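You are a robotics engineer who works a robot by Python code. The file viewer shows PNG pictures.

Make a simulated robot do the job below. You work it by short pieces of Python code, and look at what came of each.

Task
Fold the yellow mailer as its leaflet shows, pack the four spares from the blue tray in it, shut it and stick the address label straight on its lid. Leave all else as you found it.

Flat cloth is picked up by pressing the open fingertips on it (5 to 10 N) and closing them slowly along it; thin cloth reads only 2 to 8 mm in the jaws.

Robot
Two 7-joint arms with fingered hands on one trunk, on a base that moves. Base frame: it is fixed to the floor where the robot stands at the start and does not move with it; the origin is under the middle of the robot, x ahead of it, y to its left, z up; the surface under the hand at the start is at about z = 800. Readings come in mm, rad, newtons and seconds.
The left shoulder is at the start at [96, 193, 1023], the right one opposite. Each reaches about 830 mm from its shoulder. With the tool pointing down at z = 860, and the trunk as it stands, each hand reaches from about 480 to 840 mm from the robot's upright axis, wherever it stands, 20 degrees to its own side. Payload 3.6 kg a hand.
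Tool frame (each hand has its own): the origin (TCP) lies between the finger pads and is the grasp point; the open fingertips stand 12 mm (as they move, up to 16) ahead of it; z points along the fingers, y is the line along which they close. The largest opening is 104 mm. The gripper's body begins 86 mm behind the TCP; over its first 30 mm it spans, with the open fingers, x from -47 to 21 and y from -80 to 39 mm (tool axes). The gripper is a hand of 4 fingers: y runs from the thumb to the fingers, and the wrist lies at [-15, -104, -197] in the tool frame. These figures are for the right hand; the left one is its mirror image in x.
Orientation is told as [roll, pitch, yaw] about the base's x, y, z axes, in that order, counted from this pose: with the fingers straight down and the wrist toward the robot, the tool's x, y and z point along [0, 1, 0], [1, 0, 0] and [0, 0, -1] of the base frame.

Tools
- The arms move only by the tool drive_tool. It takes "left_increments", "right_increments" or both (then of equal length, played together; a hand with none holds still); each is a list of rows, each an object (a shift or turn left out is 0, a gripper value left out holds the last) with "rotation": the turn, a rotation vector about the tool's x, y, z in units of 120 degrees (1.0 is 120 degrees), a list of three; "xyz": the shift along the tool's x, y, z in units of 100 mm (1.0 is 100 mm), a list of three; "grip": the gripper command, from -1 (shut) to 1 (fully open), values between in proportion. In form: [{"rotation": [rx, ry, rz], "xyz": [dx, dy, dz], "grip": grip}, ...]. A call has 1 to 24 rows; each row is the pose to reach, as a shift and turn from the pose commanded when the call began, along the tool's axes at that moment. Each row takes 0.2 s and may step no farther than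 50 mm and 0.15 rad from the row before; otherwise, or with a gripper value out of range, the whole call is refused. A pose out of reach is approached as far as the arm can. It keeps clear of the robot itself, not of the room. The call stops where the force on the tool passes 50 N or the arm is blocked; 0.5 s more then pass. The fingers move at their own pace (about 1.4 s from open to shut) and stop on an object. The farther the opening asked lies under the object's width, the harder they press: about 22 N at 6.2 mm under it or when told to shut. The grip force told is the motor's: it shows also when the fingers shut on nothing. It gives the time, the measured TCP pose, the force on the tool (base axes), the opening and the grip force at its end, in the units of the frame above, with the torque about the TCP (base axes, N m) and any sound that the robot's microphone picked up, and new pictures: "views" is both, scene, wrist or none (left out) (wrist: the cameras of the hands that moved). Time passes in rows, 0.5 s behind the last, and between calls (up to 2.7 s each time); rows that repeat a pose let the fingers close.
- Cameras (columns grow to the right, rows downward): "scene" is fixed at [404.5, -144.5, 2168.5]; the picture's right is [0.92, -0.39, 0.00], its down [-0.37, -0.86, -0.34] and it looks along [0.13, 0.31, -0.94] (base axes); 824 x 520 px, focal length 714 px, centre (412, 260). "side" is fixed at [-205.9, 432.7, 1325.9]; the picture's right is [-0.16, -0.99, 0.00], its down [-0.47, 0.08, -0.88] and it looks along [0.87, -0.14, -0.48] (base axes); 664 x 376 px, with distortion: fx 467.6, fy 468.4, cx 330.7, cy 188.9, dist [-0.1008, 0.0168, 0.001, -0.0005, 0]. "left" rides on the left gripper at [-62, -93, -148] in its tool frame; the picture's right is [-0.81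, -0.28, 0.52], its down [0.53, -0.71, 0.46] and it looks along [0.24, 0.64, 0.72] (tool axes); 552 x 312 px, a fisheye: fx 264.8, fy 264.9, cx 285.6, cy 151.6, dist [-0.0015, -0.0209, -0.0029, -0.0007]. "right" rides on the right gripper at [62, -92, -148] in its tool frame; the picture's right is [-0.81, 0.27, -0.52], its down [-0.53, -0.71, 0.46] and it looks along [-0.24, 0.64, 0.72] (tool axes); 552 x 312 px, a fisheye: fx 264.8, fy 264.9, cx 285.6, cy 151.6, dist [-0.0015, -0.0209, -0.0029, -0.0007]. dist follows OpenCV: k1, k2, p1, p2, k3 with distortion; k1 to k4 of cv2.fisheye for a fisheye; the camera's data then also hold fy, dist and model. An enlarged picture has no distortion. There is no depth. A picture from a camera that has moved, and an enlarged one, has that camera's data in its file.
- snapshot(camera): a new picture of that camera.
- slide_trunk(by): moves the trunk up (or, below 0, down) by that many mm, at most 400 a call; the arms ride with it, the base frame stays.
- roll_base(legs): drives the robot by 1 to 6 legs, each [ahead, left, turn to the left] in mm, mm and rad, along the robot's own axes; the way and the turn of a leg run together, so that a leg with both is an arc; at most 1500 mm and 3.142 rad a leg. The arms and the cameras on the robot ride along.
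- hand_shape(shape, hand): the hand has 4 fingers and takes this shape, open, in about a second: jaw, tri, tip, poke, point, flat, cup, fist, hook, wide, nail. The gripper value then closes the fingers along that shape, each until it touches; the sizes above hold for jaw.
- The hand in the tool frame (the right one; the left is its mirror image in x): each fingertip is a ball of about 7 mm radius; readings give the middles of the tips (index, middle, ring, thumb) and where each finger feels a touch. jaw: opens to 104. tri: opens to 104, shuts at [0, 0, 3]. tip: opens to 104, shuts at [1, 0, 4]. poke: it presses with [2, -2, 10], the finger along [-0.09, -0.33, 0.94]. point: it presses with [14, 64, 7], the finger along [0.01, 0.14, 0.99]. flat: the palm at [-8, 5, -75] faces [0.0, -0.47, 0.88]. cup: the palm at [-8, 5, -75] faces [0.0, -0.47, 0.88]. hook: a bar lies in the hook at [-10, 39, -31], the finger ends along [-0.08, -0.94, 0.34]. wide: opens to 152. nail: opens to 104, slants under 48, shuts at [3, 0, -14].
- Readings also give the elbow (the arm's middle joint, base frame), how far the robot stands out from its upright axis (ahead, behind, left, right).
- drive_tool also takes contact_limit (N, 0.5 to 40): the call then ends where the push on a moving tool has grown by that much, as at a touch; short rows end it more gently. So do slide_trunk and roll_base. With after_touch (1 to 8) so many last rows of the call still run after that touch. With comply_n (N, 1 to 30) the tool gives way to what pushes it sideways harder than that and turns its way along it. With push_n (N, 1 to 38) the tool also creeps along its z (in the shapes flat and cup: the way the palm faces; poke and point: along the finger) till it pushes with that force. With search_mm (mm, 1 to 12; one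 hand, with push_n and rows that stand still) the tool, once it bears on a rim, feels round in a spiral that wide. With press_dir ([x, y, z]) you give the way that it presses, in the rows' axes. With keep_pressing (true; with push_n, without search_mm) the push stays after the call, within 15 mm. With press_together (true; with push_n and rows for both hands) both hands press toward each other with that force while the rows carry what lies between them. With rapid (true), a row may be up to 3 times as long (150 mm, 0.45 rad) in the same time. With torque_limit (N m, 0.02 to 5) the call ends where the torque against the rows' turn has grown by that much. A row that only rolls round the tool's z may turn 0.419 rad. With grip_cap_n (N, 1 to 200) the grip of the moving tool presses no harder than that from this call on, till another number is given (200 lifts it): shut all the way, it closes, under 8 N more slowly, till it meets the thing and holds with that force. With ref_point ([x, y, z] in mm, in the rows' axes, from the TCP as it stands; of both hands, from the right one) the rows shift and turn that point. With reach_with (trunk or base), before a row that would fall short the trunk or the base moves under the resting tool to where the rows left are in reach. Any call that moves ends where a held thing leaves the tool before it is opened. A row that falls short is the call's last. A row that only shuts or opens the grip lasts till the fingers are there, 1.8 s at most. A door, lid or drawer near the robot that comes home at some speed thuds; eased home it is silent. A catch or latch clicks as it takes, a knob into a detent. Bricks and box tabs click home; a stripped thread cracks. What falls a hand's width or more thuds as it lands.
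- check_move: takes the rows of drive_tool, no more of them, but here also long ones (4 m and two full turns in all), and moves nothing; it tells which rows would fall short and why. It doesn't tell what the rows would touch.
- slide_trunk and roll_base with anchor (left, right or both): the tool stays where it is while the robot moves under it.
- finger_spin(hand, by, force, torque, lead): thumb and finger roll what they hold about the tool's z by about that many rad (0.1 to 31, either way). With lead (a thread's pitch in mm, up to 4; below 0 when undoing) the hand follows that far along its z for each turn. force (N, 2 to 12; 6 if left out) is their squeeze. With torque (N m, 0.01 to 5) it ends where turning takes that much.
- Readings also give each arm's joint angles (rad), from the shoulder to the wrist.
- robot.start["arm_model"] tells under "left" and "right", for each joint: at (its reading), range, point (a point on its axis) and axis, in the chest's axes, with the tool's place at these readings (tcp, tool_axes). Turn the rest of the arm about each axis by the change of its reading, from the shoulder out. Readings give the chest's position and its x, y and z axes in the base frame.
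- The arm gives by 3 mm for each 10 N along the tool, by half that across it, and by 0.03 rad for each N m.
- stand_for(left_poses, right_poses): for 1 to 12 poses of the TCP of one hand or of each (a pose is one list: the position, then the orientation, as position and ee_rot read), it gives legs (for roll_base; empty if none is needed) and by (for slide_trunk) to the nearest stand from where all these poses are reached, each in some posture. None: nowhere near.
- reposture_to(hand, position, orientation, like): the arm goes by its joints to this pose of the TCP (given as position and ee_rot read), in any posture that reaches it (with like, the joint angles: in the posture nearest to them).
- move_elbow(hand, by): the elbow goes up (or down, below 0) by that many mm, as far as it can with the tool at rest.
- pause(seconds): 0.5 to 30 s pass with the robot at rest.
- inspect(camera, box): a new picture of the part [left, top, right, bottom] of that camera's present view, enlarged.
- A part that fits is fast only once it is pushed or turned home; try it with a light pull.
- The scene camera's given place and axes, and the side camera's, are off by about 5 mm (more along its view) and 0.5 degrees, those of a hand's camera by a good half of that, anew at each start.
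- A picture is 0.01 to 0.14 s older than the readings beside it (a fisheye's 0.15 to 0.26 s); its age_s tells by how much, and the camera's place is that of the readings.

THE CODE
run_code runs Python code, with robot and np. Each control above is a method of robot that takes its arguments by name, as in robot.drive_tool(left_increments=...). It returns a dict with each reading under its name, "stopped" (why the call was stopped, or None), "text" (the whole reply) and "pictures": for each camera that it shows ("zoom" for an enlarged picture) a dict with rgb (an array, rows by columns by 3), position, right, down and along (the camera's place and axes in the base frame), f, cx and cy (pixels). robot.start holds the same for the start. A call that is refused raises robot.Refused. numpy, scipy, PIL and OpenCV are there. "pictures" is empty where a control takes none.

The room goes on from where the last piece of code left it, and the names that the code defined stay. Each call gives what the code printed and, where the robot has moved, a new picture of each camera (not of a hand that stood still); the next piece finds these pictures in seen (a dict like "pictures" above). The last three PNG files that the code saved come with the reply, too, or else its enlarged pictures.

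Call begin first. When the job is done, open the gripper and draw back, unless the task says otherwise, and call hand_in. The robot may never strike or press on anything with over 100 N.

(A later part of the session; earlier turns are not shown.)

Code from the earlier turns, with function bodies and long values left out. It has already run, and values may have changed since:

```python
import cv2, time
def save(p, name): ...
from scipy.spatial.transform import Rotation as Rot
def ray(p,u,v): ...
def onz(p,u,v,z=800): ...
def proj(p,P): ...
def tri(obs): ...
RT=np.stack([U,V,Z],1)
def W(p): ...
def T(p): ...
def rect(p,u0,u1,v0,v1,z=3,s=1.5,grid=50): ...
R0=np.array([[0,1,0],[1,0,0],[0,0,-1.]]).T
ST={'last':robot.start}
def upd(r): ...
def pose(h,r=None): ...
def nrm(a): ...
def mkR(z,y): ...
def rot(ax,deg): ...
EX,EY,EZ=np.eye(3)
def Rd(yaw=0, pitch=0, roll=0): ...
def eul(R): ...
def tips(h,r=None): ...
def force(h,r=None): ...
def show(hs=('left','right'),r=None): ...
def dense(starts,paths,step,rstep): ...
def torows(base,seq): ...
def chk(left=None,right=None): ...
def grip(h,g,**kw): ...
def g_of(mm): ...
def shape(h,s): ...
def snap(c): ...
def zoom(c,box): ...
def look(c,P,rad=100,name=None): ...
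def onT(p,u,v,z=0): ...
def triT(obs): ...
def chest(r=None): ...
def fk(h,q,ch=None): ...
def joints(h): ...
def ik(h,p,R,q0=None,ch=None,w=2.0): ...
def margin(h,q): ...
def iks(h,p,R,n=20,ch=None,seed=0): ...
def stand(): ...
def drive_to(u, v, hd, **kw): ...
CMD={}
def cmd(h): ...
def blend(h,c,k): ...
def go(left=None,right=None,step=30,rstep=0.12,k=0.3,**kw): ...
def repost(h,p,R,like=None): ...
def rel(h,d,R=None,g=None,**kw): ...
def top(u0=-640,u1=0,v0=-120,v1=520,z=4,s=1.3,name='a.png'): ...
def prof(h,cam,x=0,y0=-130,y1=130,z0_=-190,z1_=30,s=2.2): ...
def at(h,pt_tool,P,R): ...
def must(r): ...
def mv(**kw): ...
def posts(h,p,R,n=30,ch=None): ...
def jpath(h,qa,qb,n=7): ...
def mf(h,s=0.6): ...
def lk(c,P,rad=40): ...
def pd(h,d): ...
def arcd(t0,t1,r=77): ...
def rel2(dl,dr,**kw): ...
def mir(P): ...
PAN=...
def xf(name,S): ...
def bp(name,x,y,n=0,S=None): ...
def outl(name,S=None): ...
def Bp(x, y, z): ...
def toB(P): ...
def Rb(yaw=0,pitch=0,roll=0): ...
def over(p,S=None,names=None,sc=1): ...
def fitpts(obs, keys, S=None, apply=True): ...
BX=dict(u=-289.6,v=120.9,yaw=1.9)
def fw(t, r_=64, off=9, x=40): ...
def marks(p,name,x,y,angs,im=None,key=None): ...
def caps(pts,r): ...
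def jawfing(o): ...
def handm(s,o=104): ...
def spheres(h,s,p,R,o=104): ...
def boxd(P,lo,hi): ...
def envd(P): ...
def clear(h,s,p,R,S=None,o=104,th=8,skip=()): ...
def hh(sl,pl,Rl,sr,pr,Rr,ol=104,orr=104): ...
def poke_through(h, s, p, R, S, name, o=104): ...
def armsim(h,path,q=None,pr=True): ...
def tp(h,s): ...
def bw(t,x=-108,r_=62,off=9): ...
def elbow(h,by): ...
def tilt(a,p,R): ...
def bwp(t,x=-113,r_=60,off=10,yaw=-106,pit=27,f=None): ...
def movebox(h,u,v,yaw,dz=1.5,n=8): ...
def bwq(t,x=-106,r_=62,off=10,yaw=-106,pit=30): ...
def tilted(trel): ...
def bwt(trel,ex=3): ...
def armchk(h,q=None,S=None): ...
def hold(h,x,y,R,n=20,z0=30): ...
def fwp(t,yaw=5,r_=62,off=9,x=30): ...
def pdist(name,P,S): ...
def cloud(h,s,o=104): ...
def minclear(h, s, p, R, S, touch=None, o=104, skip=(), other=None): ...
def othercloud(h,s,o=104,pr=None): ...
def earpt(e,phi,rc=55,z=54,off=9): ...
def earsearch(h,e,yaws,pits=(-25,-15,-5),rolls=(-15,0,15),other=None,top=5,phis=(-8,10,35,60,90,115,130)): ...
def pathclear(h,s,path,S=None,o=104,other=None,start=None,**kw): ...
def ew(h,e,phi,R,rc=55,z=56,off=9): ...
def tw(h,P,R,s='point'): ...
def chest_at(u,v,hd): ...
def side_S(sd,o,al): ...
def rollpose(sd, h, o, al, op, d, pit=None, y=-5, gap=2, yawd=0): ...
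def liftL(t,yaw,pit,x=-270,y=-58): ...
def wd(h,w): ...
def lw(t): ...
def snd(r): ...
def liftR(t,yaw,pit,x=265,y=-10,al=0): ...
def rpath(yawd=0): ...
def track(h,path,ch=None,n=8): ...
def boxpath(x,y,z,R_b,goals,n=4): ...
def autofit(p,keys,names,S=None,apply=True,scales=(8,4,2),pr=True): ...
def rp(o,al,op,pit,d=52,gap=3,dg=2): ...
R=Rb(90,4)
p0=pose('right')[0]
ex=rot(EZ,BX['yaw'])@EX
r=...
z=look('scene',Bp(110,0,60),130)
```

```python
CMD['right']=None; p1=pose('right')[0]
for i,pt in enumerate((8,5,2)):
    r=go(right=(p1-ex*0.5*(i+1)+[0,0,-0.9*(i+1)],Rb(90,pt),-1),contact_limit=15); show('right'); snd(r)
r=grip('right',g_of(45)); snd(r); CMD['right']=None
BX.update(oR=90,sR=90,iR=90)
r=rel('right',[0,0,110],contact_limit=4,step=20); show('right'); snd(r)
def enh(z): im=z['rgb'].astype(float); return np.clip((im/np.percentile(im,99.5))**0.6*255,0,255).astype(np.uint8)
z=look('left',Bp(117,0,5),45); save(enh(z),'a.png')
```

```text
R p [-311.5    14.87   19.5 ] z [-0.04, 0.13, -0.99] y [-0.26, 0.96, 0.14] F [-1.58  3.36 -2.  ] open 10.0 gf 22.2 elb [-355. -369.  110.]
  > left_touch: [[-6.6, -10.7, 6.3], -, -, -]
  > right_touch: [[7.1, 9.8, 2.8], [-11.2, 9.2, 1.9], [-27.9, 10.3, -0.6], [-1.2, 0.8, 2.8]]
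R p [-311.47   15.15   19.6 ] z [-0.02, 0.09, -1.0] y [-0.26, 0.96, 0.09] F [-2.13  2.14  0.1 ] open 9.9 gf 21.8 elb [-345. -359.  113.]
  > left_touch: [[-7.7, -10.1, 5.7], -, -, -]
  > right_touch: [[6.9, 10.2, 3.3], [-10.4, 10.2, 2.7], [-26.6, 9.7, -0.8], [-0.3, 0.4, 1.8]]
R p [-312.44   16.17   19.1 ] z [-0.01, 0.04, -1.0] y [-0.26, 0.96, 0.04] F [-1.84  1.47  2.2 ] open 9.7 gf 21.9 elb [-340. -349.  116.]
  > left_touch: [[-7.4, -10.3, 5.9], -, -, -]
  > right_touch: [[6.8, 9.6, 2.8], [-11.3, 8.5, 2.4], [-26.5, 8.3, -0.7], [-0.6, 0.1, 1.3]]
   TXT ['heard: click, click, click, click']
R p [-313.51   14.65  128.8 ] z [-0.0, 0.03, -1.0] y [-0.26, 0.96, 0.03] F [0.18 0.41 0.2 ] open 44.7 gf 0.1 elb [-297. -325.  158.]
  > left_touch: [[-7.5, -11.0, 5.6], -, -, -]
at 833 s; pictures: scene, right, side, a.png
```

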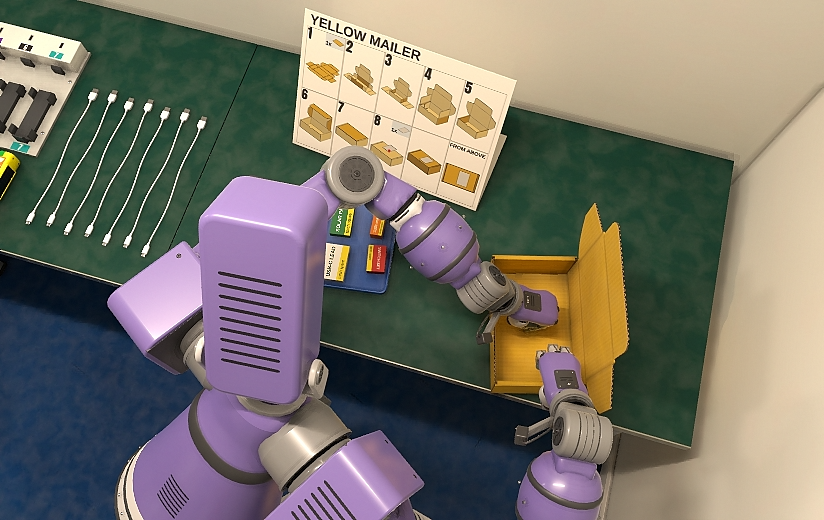

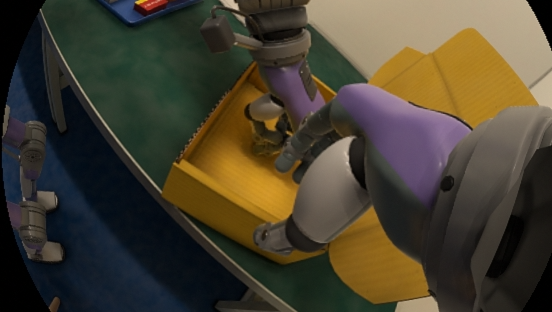

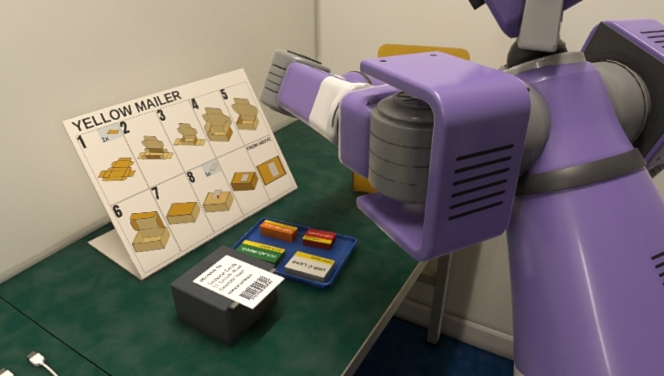

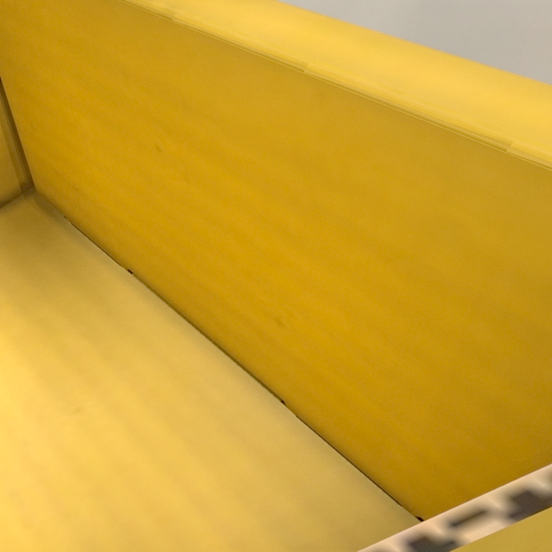

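```python
r=shape('right','poke'); CMD['right']=None
R=Rb(90,3)
mv(right=(at('right',tp('right','poke'),Bp(116.5,0,104),R),R))
r=rel('right',[0,0,-22],step=2,contact_limit=3); show('right'); snd(r); print(toB(tips('right'))[0].round(1))
r=rel('right',[0,0,-3],step=1,contact_limit=7); show('right'); snd(r); print(toB(tips('right'))[0].round(1))
r=rel('right',[0,0,45]); snd(r)
z=look('left',Bp(117,0,5),45); save(enh(z),'a.png')
z=look('right',Bp(-117,0,5),70); save(enh(z),'b.png')
```

```text
R p [-307.18   21.75   86.  ] z [-0.02, 0.05, -1.0] y [-0.26, 0.96, 0.05] F [-0.18  0.37  0.1 ] open 0.0 gf 0.0 elb [-315. -328.  137.]
  > left_touch: [[-7.4, -10.9, 4.2], -, -, -]
[129.9  -2.4  86.4]
R p [-306.84   20.86   82.1 ] z [-0.02, 0.05, -1.0] y [-0.26, 0.96, 0.05] F [-0.18  0.37  0.7 ] open 0.0 gf 0.1 elb [-317. -330.  135.]
  > left_touch: [[-7.5, -9.8, 5.7], -, -, -]
  > right_touch: [[7.1, -4.8, 1.4], -, -, -]
[131.9  -2.7  82.6]
at 840 s; pictures: scene, right, side, a.png, b.png
```

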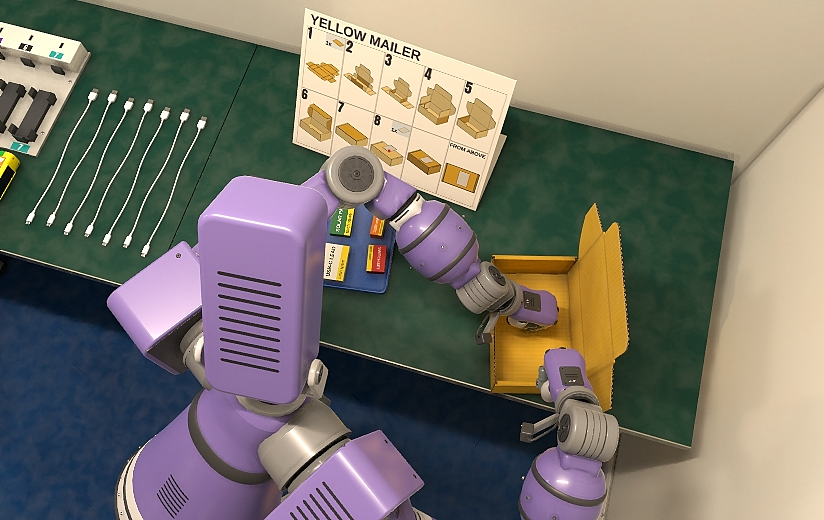

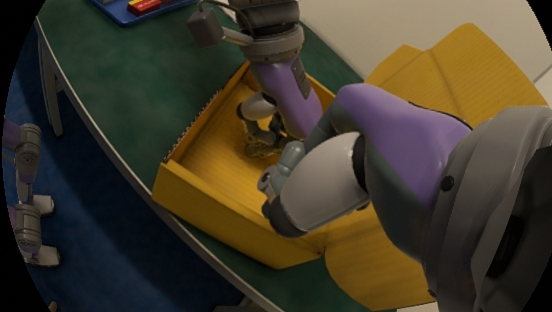

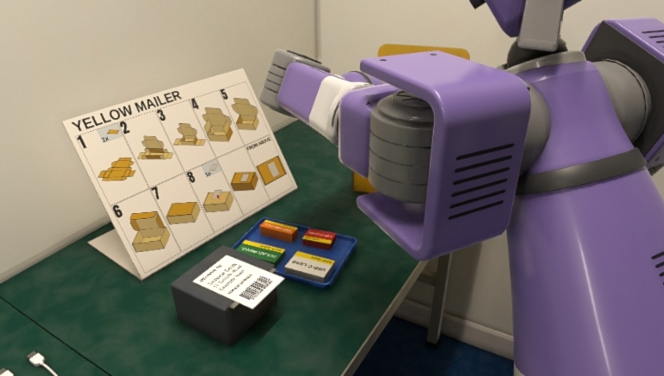

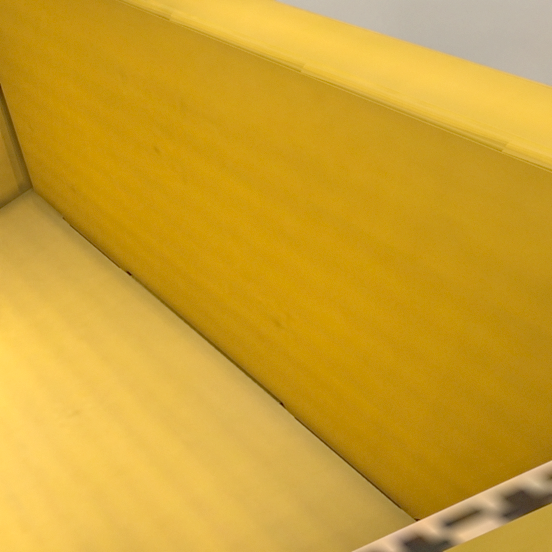

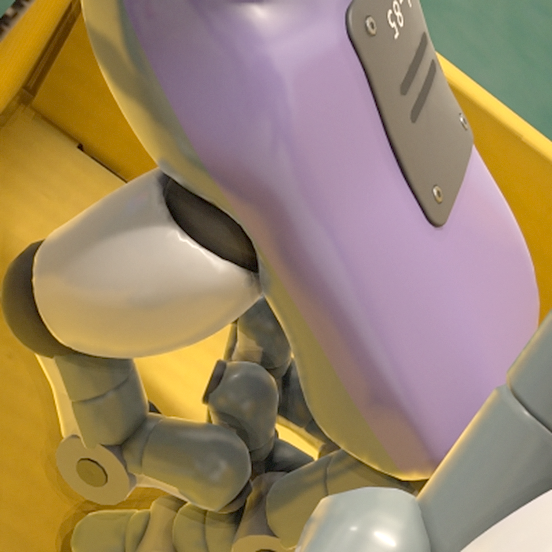

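```python
def dpt(sd,phi,d,hh_,off=8.5,S=None):
    sx=1 if sd=='R' else -1
    return bp('d'+sd,sx*(113.3+d),158+hh_,-off,dict(S or BX,**{'d'+sd:phi}))
def dw(h,sd,phi,yw,pt,ro=0,d=42,hh_=None,S=None,off=8.5):
    sx=1 if sd=='R' else -1
    if hh_ is None: hh_=48+17*np.clip(phi/130,0,1)
    R=Rb(sx*yw,pt,ro); return (at(h,tp(h,'point'),dpt(sd,phi,d,hh_,off,S),R),R)
f=tp('right','point'); oc=othercloud('left','poke'); BX['dR']=0; BX['dL']=0
for phi in (-10,20,50,80,110,135):
    res=[]
    for yw in (70,80,90,100,110,120):
        for pt in (25,35,45,55):
            for ro in (-20,0,20):
                w=dw('right','R',phi,yw,pt,ro)
                c=minclear('right','point',*w,dict(BX,dR=max(phi,0)),(('dR',),f,22),other=oc)
                res.append((c,yw,pt,ro))
    res.sort(key=lambda x:-x[0][0]); print(phi,[ (x[0][0],)+x[1:] for x in res if x[3]==0 and x[2] in (35,45)])
```

```text
-10 [(11.7, 110, 35, 0), (11.2, 100, 45, 0), (10.5, 100, 35, 0), (7.7, 110, 45, 0), (6.9, 90, 45, 0), (6.6, 90, 35, 0), (2.2, 80, 45, 0), (1.7, 80, 35, 0), (-3.0, 70, 45, 0), (-3.9, 70, 35, 0), (-18.7, 120, 35, 0), (-23.6, 120, 45, 0)]
20 [(12.0, 100, 45, 0), (12.0, 110, 35, 0), (12.0, 110, 45, 0), (10.5, 100, 35, 0), (8.2, 90, 45, 0), (7.1, 90, 35, 0), (4.1, 80, 45, 0), (3.4, 80, 35, 0), (1.8, 120, 35, 0), (-0.2, 70, 45, 0), (-0.5, 70, 35, 0), (-3.2, 120, 45, 0)]
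50 [(12.0, 70, 45, 0), (12.0, 80, 35, 0), (12.0, 80, 45, 0), (12.0, 90, 35, 0), (12.0, 90, 45, 0), (12.0, 100, 35, 0), (12.0, 100, 45, 0), (12.0, 110, 35, 0), (12.0, 110, 45, 0), (12.0, 120, 35, 0), (12.0, 120, 45, 0), (10.8, 70, 35, 0)]
80 [(12.0, 70, 35, 0), (12.0, 70, 45, 0), (12.0, 80, 35, 0), (12.0, 80, 45, 0), (12.0, 90, 35, 0), (12.0, 90, 45, 0), (12.0, 100, 35, 0), (12.0, 100, 45, 0), (12.0, 110, 35, 0), (12.0, 110, 45, 0), (12.0, 120, 35, 0), (12.0, 120, 45, 0)]
110 [(12.0, 70, 35, 0), (12.0, 70, 45, 0), (12.0, 80, 35, 0), (12.0, 80, 45, 0), (12.0, 90, 35, 0), (12.0, 90, 45, 0), (12.0, 100, 35, 0), (12.0, 100, 45, 0), (12.0, 110, 35, 0), (12.0, 110, 45, 0), (12.0, 120, 45, 0), (11.8, 120, 35, 0)]
135 [(12.0, 70, 35, 0), (12.0, 70, 45, 0), (12.0, 80, 35, 0), (12.0, 80, 45, 0), (12.0, 90, 35, 0), (12.0, 90, 45, 0), (11.3, 100, 45, 0), (10.5, 100, 35, 0), (5.4, 110, 45, 0), (5.3, 110, 35, 0), (2.5, 120, 45, 0), (2.2, 120, 35, 0)]
at 840 s; pictures: none, as the robot has not moved
```

```python
p,R=pose('right'); ex=rot(EZ,BX['yaw'])@EX; ey=rot(EZ,BX['yaw'])@EY
mv(right=(p+ex*120,R)); shape('right','point'); CMD['right']=None
w0=dw('right','R',-14,98,40)
path=[(w0[0]+ex*70-ey*30,w0[1]),(w0[0]+ex*60,w0[1]),w0]
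print(pathclear('right','point',path,other=oc)); armsim('right',path+[dw('right','R',a,98,40) for a in (45,90,135)])
mv(right=path[:2]); must(go(right=path[2],step=10,contact_limit=3)); show('right')
z=look('scene',Bp(120,50,130),150); save(over(z,names=['lid','dR','B']),'a.png'); print(toB(tips('right')[0]))
```

```text
(9.9, 'index', 'dR', 23, 26)
   e0 [ 0.63  0.67  0.71  1.37  1.83 -1.77 -1.29] m0.24 elb [-356. -345.  103.] {}
   e0 [ 0.76  0.71  0.62  1.21  1.8  -1.77 -1.34] m0.24 elb [-334. -327.  119.] {}
   e0 [ 0.83  0.64  0.53  1.29  1.74 -1.68 -1.28] m0.33 elb [-339. -299.  108.] {}
   e0 [ 0.69  0.57  0.6   1.53  1.75 -1.65 -1.17] m0.35 elb [-368. -316.   86.] {}
   e0 [ 0.68  0.52  0.57  1.65  1.72 -1.6  -1.1 ] m0.40 elb [-379. -310.   77.] {}
   e0 [ 0.75  0.51  0.49  1.63  1.67 -1.56 -1.07] m0.45 elb [-373. -289.   78.] {}
R p [-163.99  -22.65   83.  ] z [-0.25, 0.59, -0.76] y [-0.3, 0.7, 0.64] F [-0.67  0.35  0.9 ] open 0.0 gf 0.1 elb [-335. -308.  112.]
  > left_touch: [[-5.7, 4.9, 10.9], -, -, -]
[153.33 107.8  122.9 ]
at 849 s; pictures: scene, right, left, side, a.png
```

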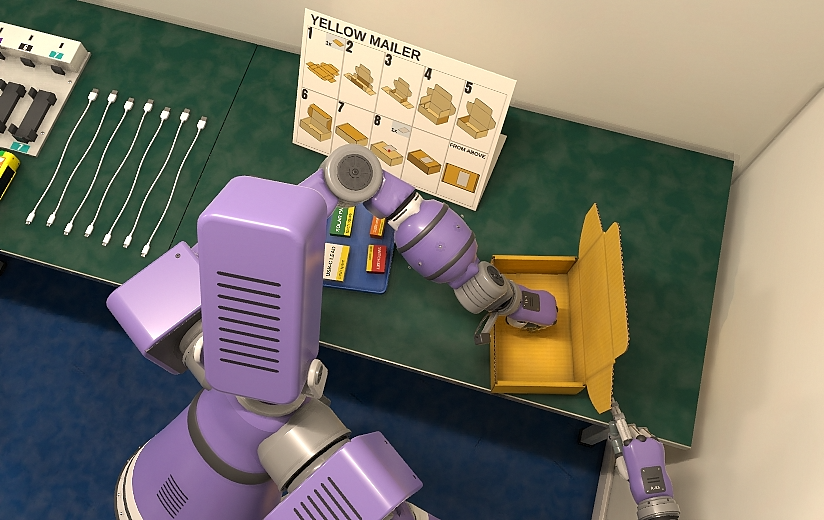

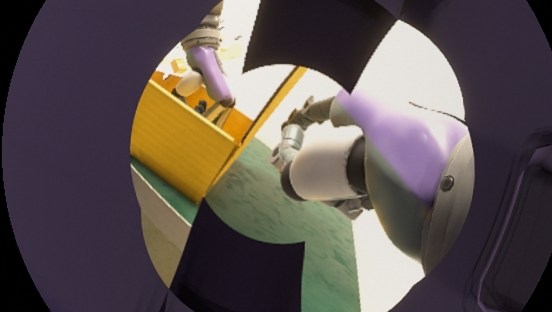

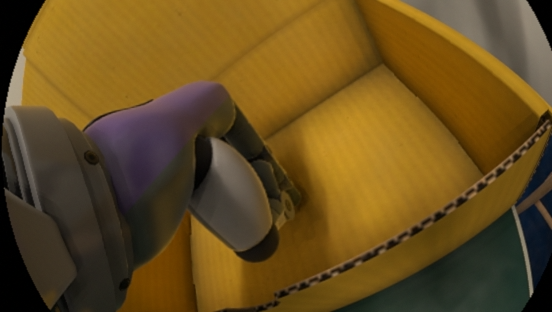

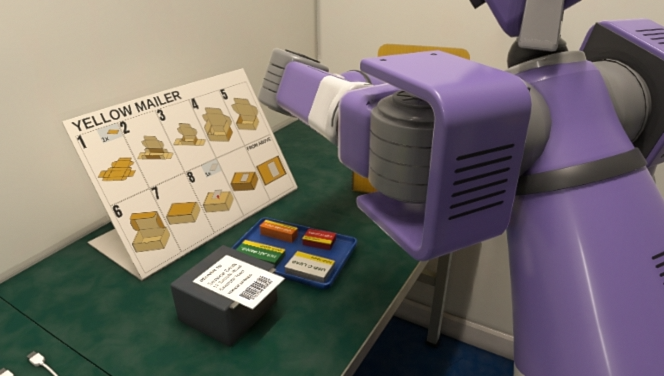

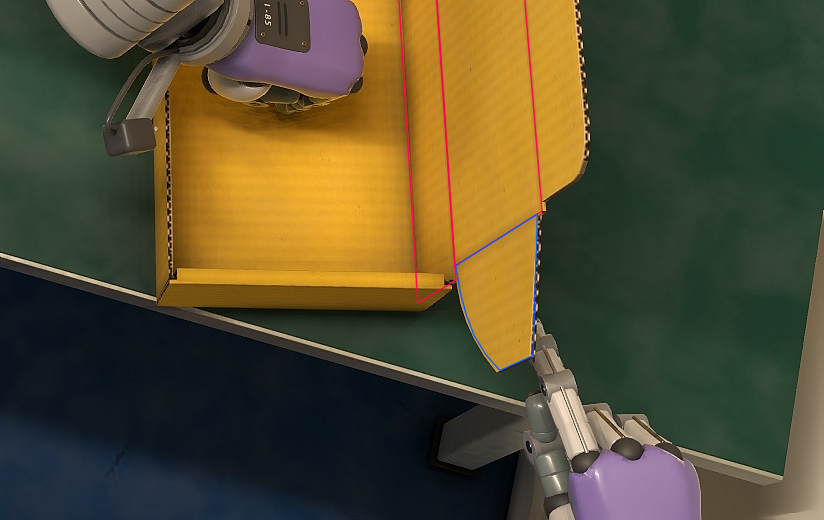

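```python
for seg in ((0,10,20,30),(40,55)):
    r=go(right=[dw('right','R',a,96,38) for a in seg],step=5,contact_limit=9); show('right'); print(force('left'))
    if r['stopped']: break
z=look('scene',Bp(80,50,130),190); S=autofit(z,['B','lid'],['lid','T','dL','B'],S=dict(BX,B=89,lid=12),apply=False,scales=(12,5,2)); S=autofit(z,['dR'],['dR'],S=dict(S,dR=40),apply=False,scales=(10,4,2)); save(over(z,S,names=['lid','dR','B','T']),'a.png')
```

```text
R p [-196.57  -37.6    91.8 ] z [-0.22, 0.58, -0.79] y [-0.28, 0.73, 0.62] F [ 1.86  0.1  -0.8 ] open 96.0 gf 0.0 elb [-359. -337.   97.]
  > left_touch: [[-4.8, 4.1, 11.1], -, -, -]
  > right_touch: [[18.2, 66.8, 4.9], -, -, -]
[-4.29 -1.7  23.6 ]
R p [-212.28  -31.96   96.1 ] z [-0.22, 0.58, -0.79] y [-0.28, 0.73, 0.62] F [ 4.04 -1.48 -1.7 ] open 96.0 gf 0.0 elb [-369. -341.   89.]
  > left_touch: [[-5.4, 1.8, 9.7], -, -, -]
  > right_touch: [[17.7, 67.1, 5.7], -, -, -]
[ 1.79 -0.61 21.2 ]
{'B': 91.5, 'lid': 6.7} inl 0.65
{'dR': 54.8} inl 0.62
at 853 s; pictures: scene, right, side, a.png
```

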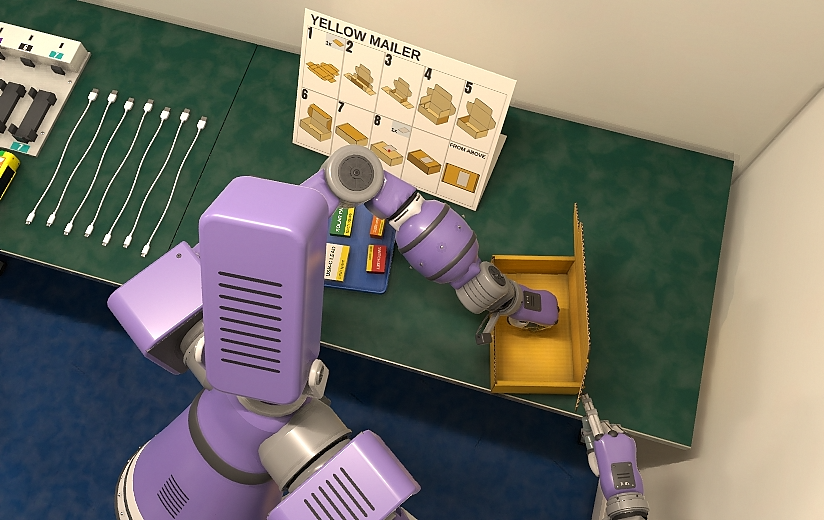

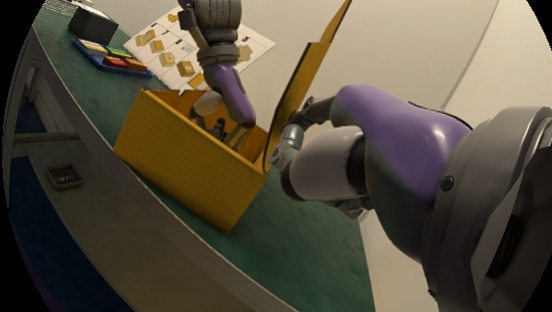

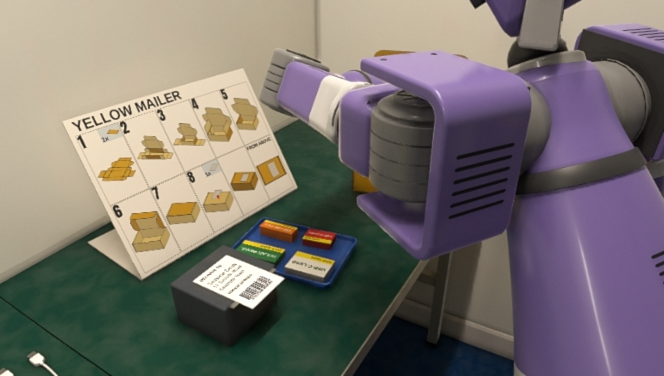

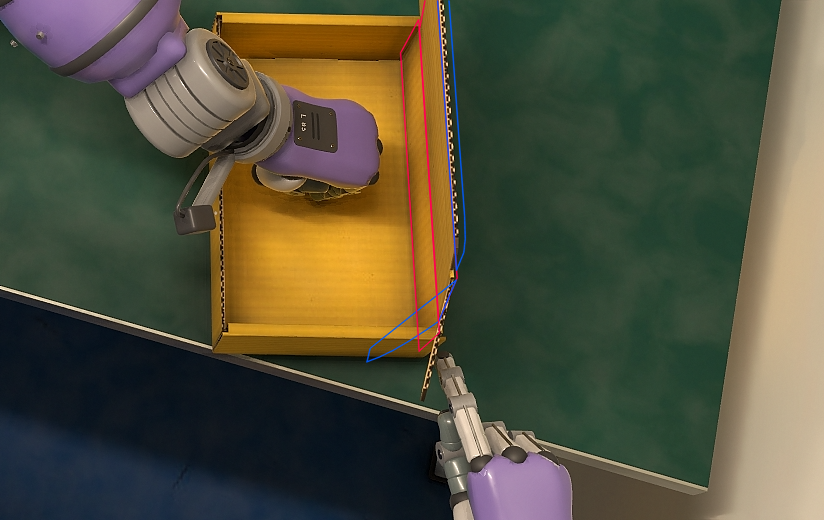

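```python
print(toB(tips('right')).round(0)); print(ST['last']['right_fingertips'])
S=autofit(z,['B','lid'],['lid','T','dL','B'],S=dict(BX,B=91,lid=9),apply=False,scales=(3,1.5)); S=autofit(z,['dR'],['dR'],S=dict(S,dR=15),apply=False,scales=(5,2))
im=over(z,S,names=['lid','dR','B','T'])
for q in proj(z,W(tips('right'))): cv2.circle(im,(int(q[0]),int(q[1])),12,(255,0,0),1)
save(im,'a.png')
z2=look('right',Bp(130,60,140),130); save(over(z2,S,names=['lid','dR','B','T']),'b.png')
z2=look('left',Bp(120,60,130),110); save(over(z2,S,names=['lid','dR','B','T']),'c.png')
```

```text
[[149.  60. 133.]
 [235.  94. 136.]
 [240. 108. 139.]
 [190.  61. 138.]]
[[14.3, 61.0, 1.7], [-10.5, -6.8, -56.6], [-24.7, -9.8, -62.2], [17.3, 31.9, -27.8]]
{'B': 91.5, 'lid': 6.0} inl 0.64
{'dR': 19.2} inl 0.78
at 853 s; pictures: a.png, b.png, c.png
```

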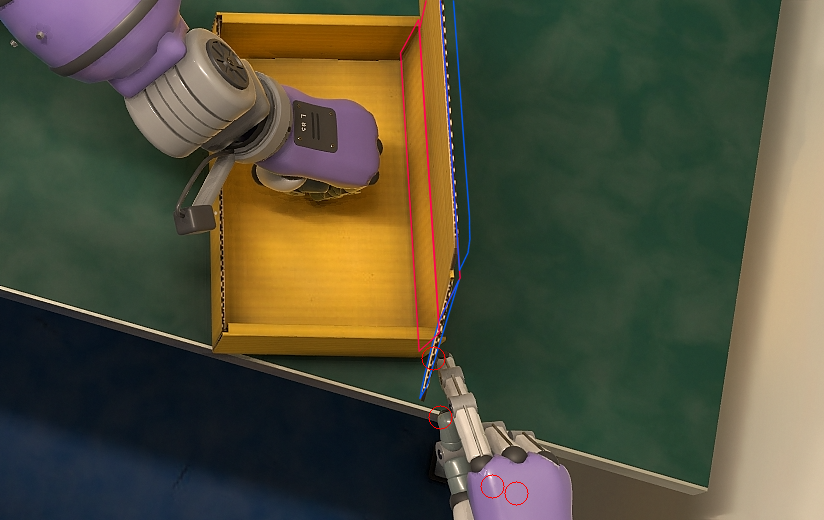

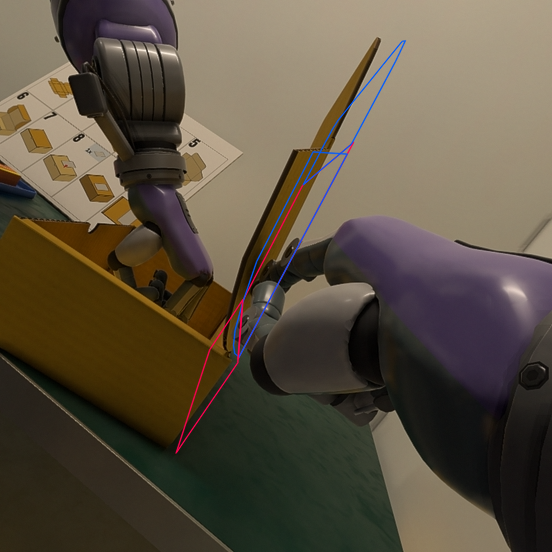

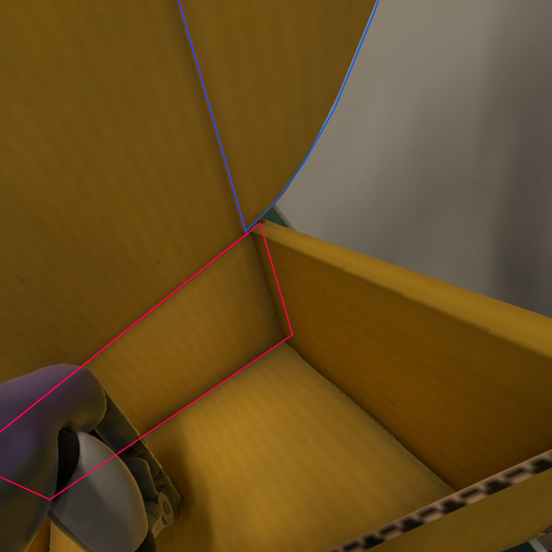

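```python
OFF=np.array([5.5,-1.0,0.])
def pose(h,r=None):
    r=r or ST['last']
    return T(r[h+'_position'])+OFF, RT.T@Rot.from_euler('xyz',r[h+'_ee_rot']).as_matrix()@R0
def chest(r=None):
    r=r or ST['last']; return T(r['chest position'])+OFF, RT.T@np.array(r['chest axes']).T
def repost(h,p,R,like=None):
    k={} if like is None else {'like':[float(x) for x in like]}
    CMD[h]=None
    return upd(robot.reposture_to(hand=h,position=W(np.array(p)-OFF).tolist(),orientation=eul(R).tolist(),**k))
def _fix(p,c):
    if c in ('left','right'): p=dict(p); p['position']=np.array(p['position'])+RT@OFF
    return p
def snap(c): return _fix(robot.snapshot(camera=c)['pictures'][c],c)
def zoom(c,box): return _fix(robot.inspect(camera=c,box=[int(b) for b in box])['pictures']['zoom'],c)
CMD.clear()
S1=dict(BX,B=91.5,lid=7)
for a in (30,42,55):
    r=go(right=dw('right','R',a,96,38,S=S1,hh_=52),step=4,contact_limit=7); show('right'); print(toB(tips('right')[0]).round(0),force('left'))
    if r['stopped']: break
z=look('scene',Bp(80,50,130),190); S=autofit(z,['B','lid'],['lid','T','dL','B'],S=dict(BX,B=91,lid=9),apply=False,scales=(6,3,1.5)); S=autofit(z,['dR'],['dR'],S=dict(S,dR=45),apply=False,scales=(10,4,2)); save(over(z,S,names=['lid','dR','B','T']),'a.png')
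z2=look('left',Bp(120,60,110),70); save(z2,'c.png')
```

```text
R p [-214.7   -40.97   88.4 ] z [-0.23, 0.57, -0.79] y [-0.28, 0.74, 0.61] F [3.51 0.92 0.7 ] open 0.0 gf 0.2 elb [-375. -348.   83.]
  > left_touch: [[-6.0, -0.5, 9.5], -, -, -]
  > right_touch: [[18.1, 72.3, 3.3], -, -, -]
[155.  56. 130.] [ 5.48  1.5  22.5 ]
R p [-222.08  -40.14   87.5 ] z [-0.23, 0.57, -0.79] y [-0.28, 0.74, 0.62] F [2.42 0.04 1.7 ] open 95.9 gf 0.0 elb [-385. -348.   82.]
  > left_touch: [[-7.5, -9.8, 6.2], -, -, -]
  > right_touch: [[18.4, 66.6, 5.8], -, -, -]
[156.  48. 126.] [ 7.55  2.29 19.2 ]
R p [-230.83  -36.06   86.6 ] z [-0.23, 0.57, -0.79] y [-0.28, 0.74, 0.62] F [ 4.21 -0.57  0.4 ] open 95.9 gf 0.0 elb [-387. -349.   81.]
  > left_touch: [[-7.6, -13.9, 3.5], -, -, -]
  > right_touch: [[17.9, 66.2, 6.1], -, -, -]
[148.  42. 125.] [ 5.46  2.64 23.4 ]
{'B': 89.3, 'lid': 15.0} inl 0.91
{'dR': 49.2} inl 0.95
at 857 s; pictures: scene, right, left, side, a.png, c.png
```

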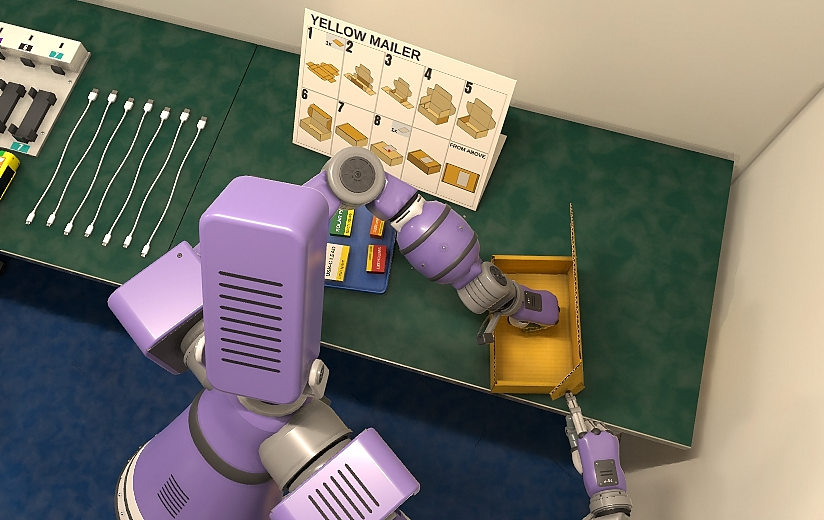

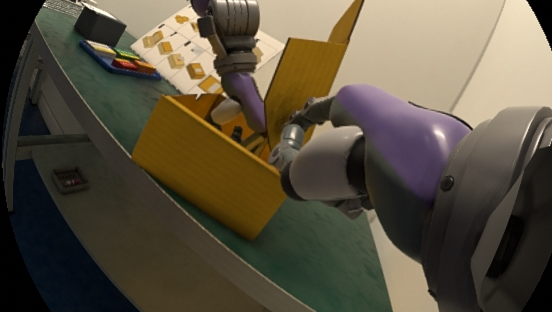

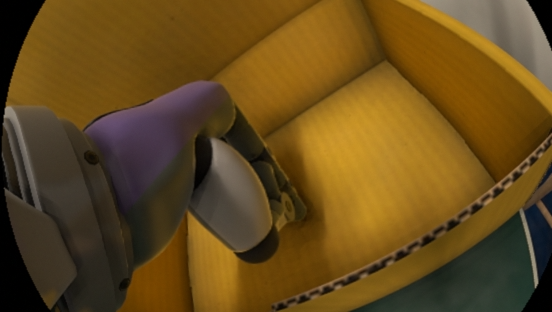

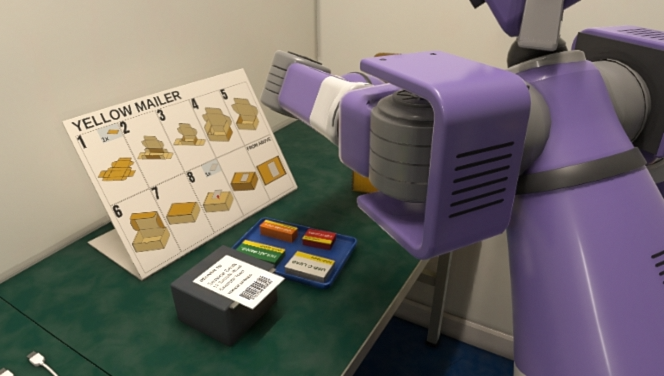

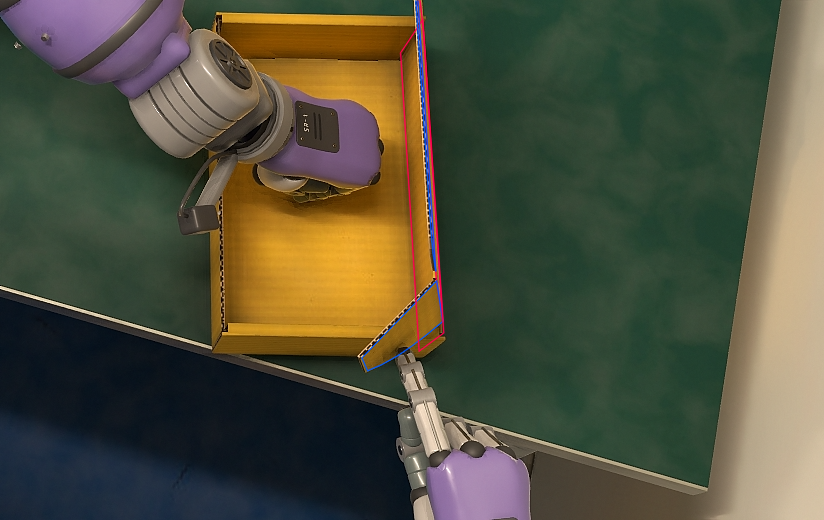

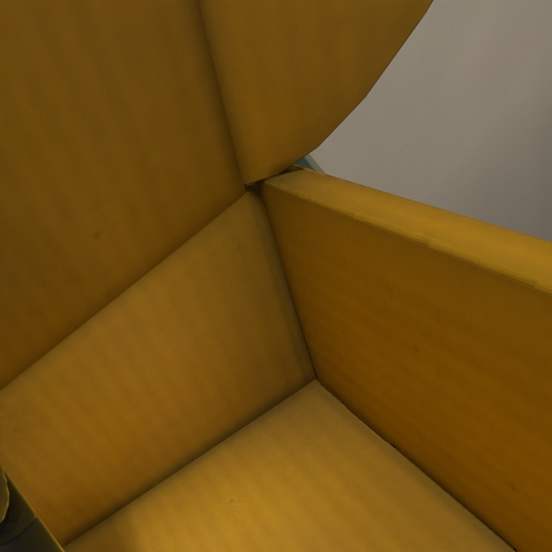

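```python
for a,l,hh_ in ((66,11,55),(78,8,58),(90,4,60),(102,0,62)):
    r=go(right=dw('right','R',a,92,38,S=dict(BX,B=89.3,lid=l),hh_=hh_,d=43),step=4,contact_limit=7); show('right'); print(toB(tips('right')[0]).round(0),force('left'))
    if r['stopped']: break
z=look('scene',Bp(80,50,130),190); S=autofit(z,['B','lid'],['lid','T','dL','B'],S=dict(BX,B=89,lid=4),apply=False,scales=(8,3,1.5)); S=autofit(z,['dR'],['dR'],S=dict(S,dR=98),apply=False,scales=(10,4,2)); save(over(z,S,names=['lid','dR','B','T']),'a.png')
```

```text
R p [-241.72  -33.46   83.9 ] z [-0.18, 0.59, -0.79] y [-0.23, 0.75, 0.61] F [ 1.88 -1.83  1.1 ] open 0.3 gf 0.0 elb [-405. -352.   71.]
  > left_touch: [[-7.6, -12.1, 3.6], -, -, -]
  > right_touch: [[20.3, 69.3, 5.0], -, -, -]
[142.  33. 123.] [ 3.25  1.87 23.6 ]
R p [-247.64  -27.31   89.8 ] z [-0.18, 0.59, -0.79] y [-0.24, 0.75, 0.61] F [ 1.5  -1.36  0.8 ] open 95.8 gf 0.0 elb [-407. -352.   66.]
  > left_touch: [[-7.6, -12.7, 4.0], -, -, -]
  > right_touch: [[18.7, 65.5, 5.7], -, -, -]
[135.  30. 128.] [ 1.01  2.24 25.8 ]
R p [-247.9   -17.98   94.7 ] z [-0.18, 0.59, -0.79] y [-0.24, 0.75, 0.61] F [ 0.95 -3.22 -1.4 ] open 0.2 gf 0.0 elb [-398. -349.   70.]
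  > left_touch: [[-8.6, -11.9, 4.8], -, -, -]
  > right_touch: [[10.7, 69.8, 5.3], -, -, -]
[124.  32. 134.] [ 0.8   0.91 25.7 ]
R p [-245.97   -8.79  102.  ] z [-0.18, 0.59, -0.79] y [-0.24, 0.75, 0.61] F [ 0.25 -1.73 -0.7 ] open 0.2 gf 0.1 elb [-394. -341.   71.]
  > left_touch: [[-8.2, -12.7, 4.4], -, -, -]
  > right_touch: [[11.1, 69.0, 4.6], -, -, -]
[116.  36. 141.] [-0.14  1.44 25.2 ]
{'B': 98.6, 'lid': 6.9} inl 0.34
{'dR': 79.4} inl 0.28
at 861 s; pictures: scene, right, side, a.png
```

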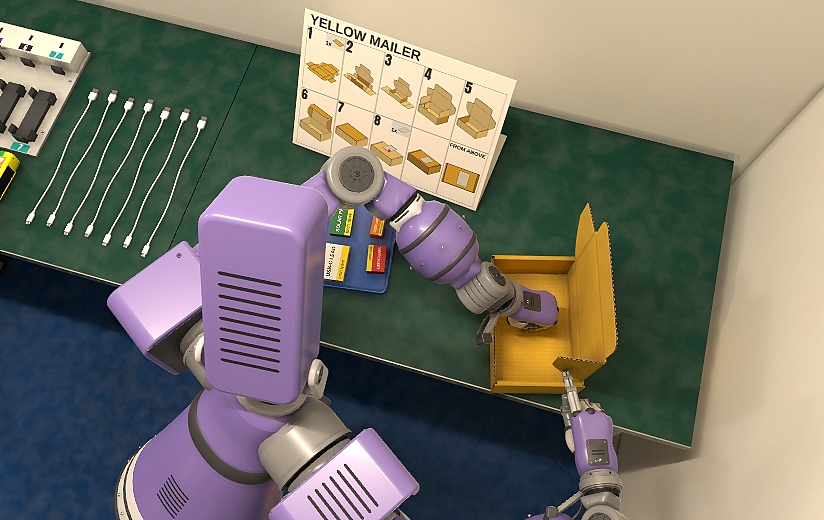

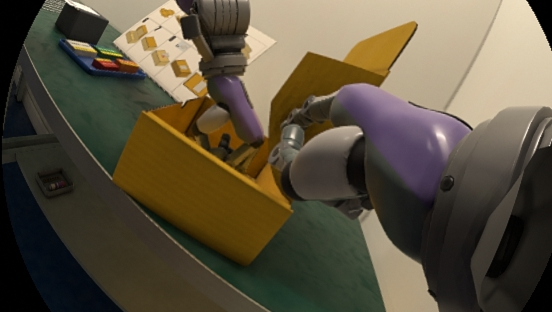

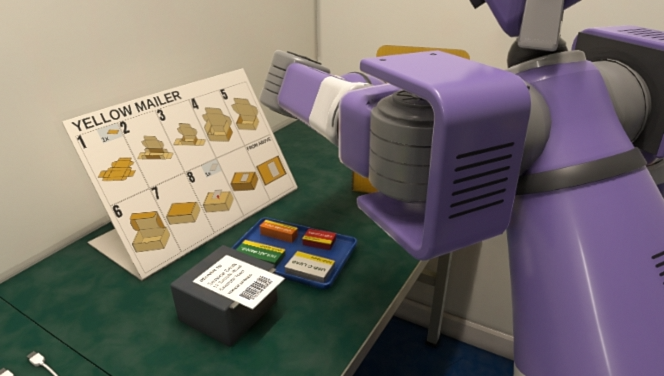

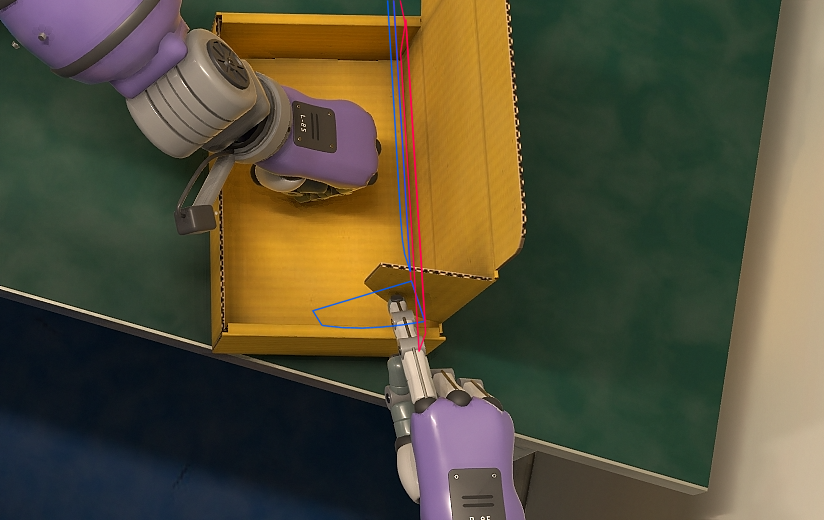

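```python
from scipy.ndimage import map_coordinates
def edgeD(p):
    g=cv2.GaussianBlur(p['rgb'],(0,0),1.2); E=np.zeros(g.shape[:2],np.uint8)
    for c in range(3): E|=cv2.Canny(g[...,c],25,60)
    return cv2.distanceTransform(255-E,cv2.DIST_L2,5)
_LOC={}
for n in PAN:
    A=np.array(PAN[n][3],float); L=np.vstack([np.linspace(A[i],A[(i+1)%len(A)],max(2,int(np.linalg.norm(A[i]-A[(i+1)%len(A)])/5)))[:-1] for i in range(len(A))]); _LOC[n]=np.c_[L,np.zeros(len(L))]
def score(ps,S,names,sc=2.5):
    o=[]
    for p,D in ps:
        for n in names:
            R,t=xf(n,S); q=proj(p,W(t+_LOC[n]@R.T)); o.append(map_coordinates(D,[q[:,1],q[:,0]],order=1,mode='constant',cval=9))
    return np.mean(np.exp(-(np.concatenate(o)/sc)**2))
def gridfit(pics,grid,names,S,pr=True,sc=2.5):
    import itertools
    ps=[(p,edgeD(p)) for p in (pics if isinstance(pics,list) else [pics])]; ks=list(grid); res=[]
    for x in itertools.product(*grid.values()): res.append((score(ps,dict(S,**dict(zip(ks,x))),names,sc),x))
    res.sort(key=lambda a:-a[0]); S=dict(S,**dict(zip(ks,map(float,res[0][1]))))
    if pr: print({k:round(S[k],1) for k in ks},'sc %.2f'%res[0][0],end='; ')
    return S
def lidfit(z,S,flaps=('dR',),lr=(-25,25),flat=('dL','T'),fr=(0,160)):
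    S=gridfit(z,{'B':np.arange(84,93,1.),'lid':np.arange(*lr,0.7)},['lid',*flat],S)
    for n in flaps: S=gridfit(z,{n:np.arange(*fr,1.)},[n],S)
    print(); return S
S=lidfit(z,BX)
for a,l,hh_ in ((113,-3,64),(124,-6,66),(134,-8,68)):
    r=go(right=dw('right','R',a,86,38,S=dict(BX,B=88,lid=l),hh_=hh_,d=42),step=4,contact_limit=7); show('right'); print(toB(tips('right')[0]).round(0),force('left'))
    if r['stopped']: break
z=look('scene',Bp(80,50,130),190); S=lidfit(z,BX); save(over(z,S,names=['lid','dR','B','T']),'a.png')
```

```text
{'B': 90.0, 'lid': -7.5} sc 0.30; {'dR': 67.0} sc 0.46; 
R p [-246.62   -1.19  106.4 ] z [-0.12, 0.6, -0.79] y [-0.16, 0.77, 0.61] F [-0.83 -1.84 -1.  ] open 0.2 gf 0.1 elb [-410. -338.   61.]
  > left_touch: [[-8.2, -12.1, 4.7], -, -, -]
  > right_touch: [[11.3, 69.8, 5.3], -, -, -]
[107.  43. 145.] [ 1.14  1.45 26.  ]
R p [-241.33   10.35  109.8 ] z [-0.12, 0.6, -0.79] y [-0.16, 0.77, 0.62] F [-0.73 -2.27 -0.3 ] open 96.3 gf 0.1 elb [-399. -332.   65.]
  > left_touch: [[-7.2, -8.6, 7.4], -, -, -]
  > right_touch: [[10.2, 67.6, 5.9], -, -, -]
[ 98.  51. 147.] [-8.82 -2.16 26.4 ]
R p [-236.95   16.38  110.8 ] z [-0.12, 0.61, -0.79] y [-0.15, 0.77, 0.62] F [-0.58 -1.5   0.  ] open 0.0 gf 0.0 elb [-395. -329.   67.]
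  > left_touch: [[-5.6, -3.3, 8.9], -, -, -]
  > right_touch: [[11.4, 73.6, 2.7], -, -, -]
[ 91.  58. 153.] [-10.35  -2.5   25.9 ]
{'B': 84.0, 'lid': 19.8} sc 0.53; {'dR': 2.0} sc 0.71;
at 865 s; pictures: scene, right, left, side, a.png
```

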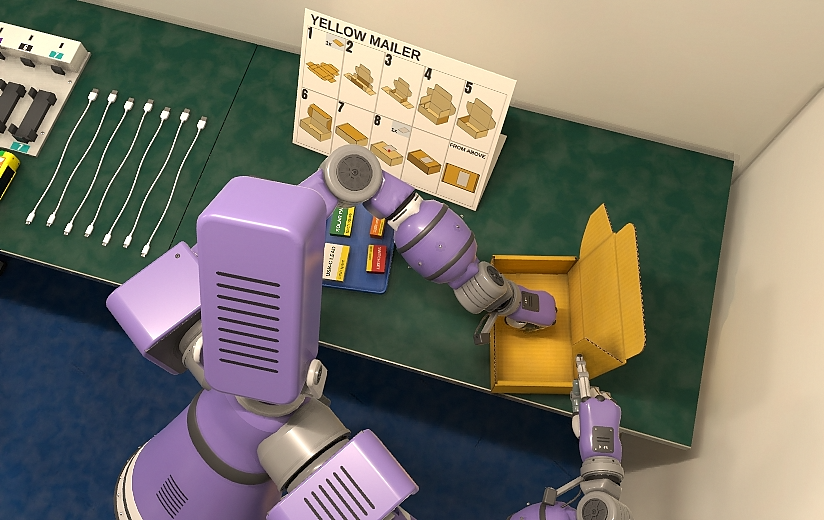

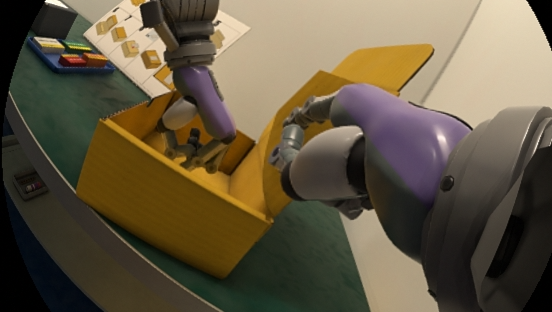

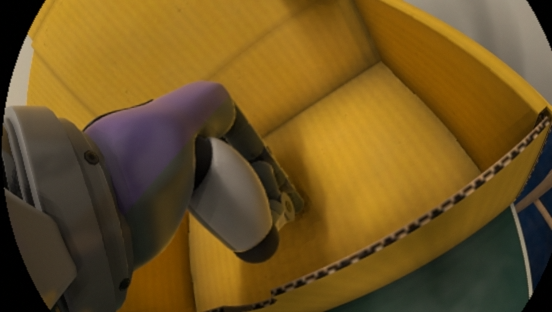

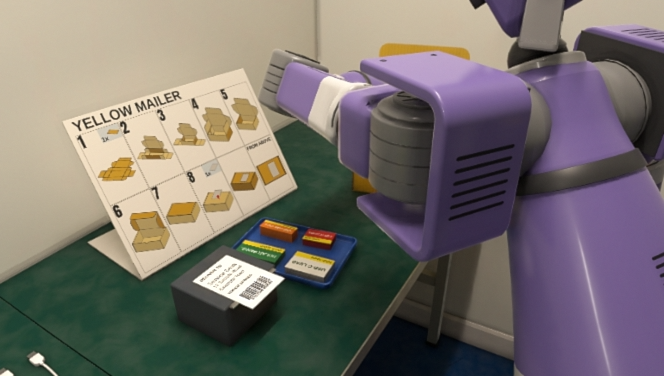

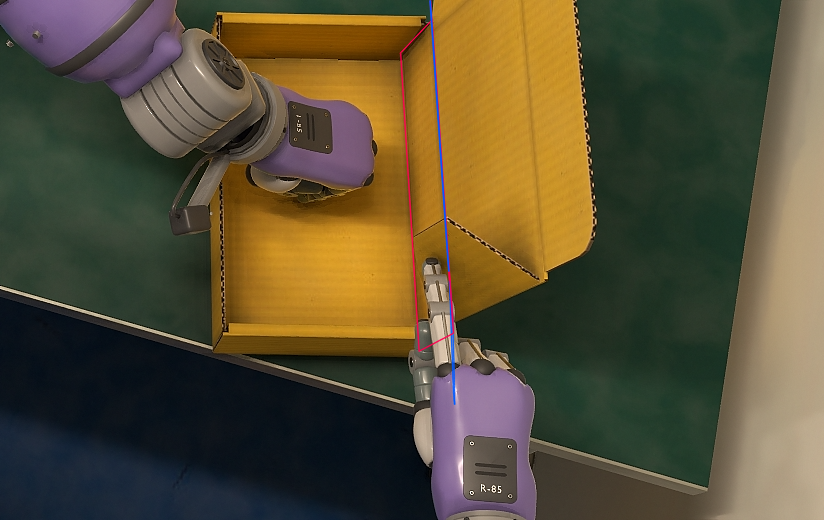

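```python
S=fitpts([(z,'lid',113.3,313,546,279),(z,'dR',182,281.5,447,219),(z,'dR',182,226,413,237),(z,'B',-121.5,158,430,22)],['B','lid','dR'],S=dict(BX,B=87,lid=-8,dR=125),apply=False)
save(over(z,S,names=['lid','dR','B','T']),'a.png')
R_,t_=xf('dR',S); print((tips('right')[0]-t_)@R_)
```

```text
{'B': 85.0, 'lid': -5.1, 'dR': 130.3} res mm [ 0.2  0.  -0.8 -0.1  0.8  0.2 -0.2 -2. ]
[158.49 224.22  -8.5 ]
at 865 s; pictures: a.png
```

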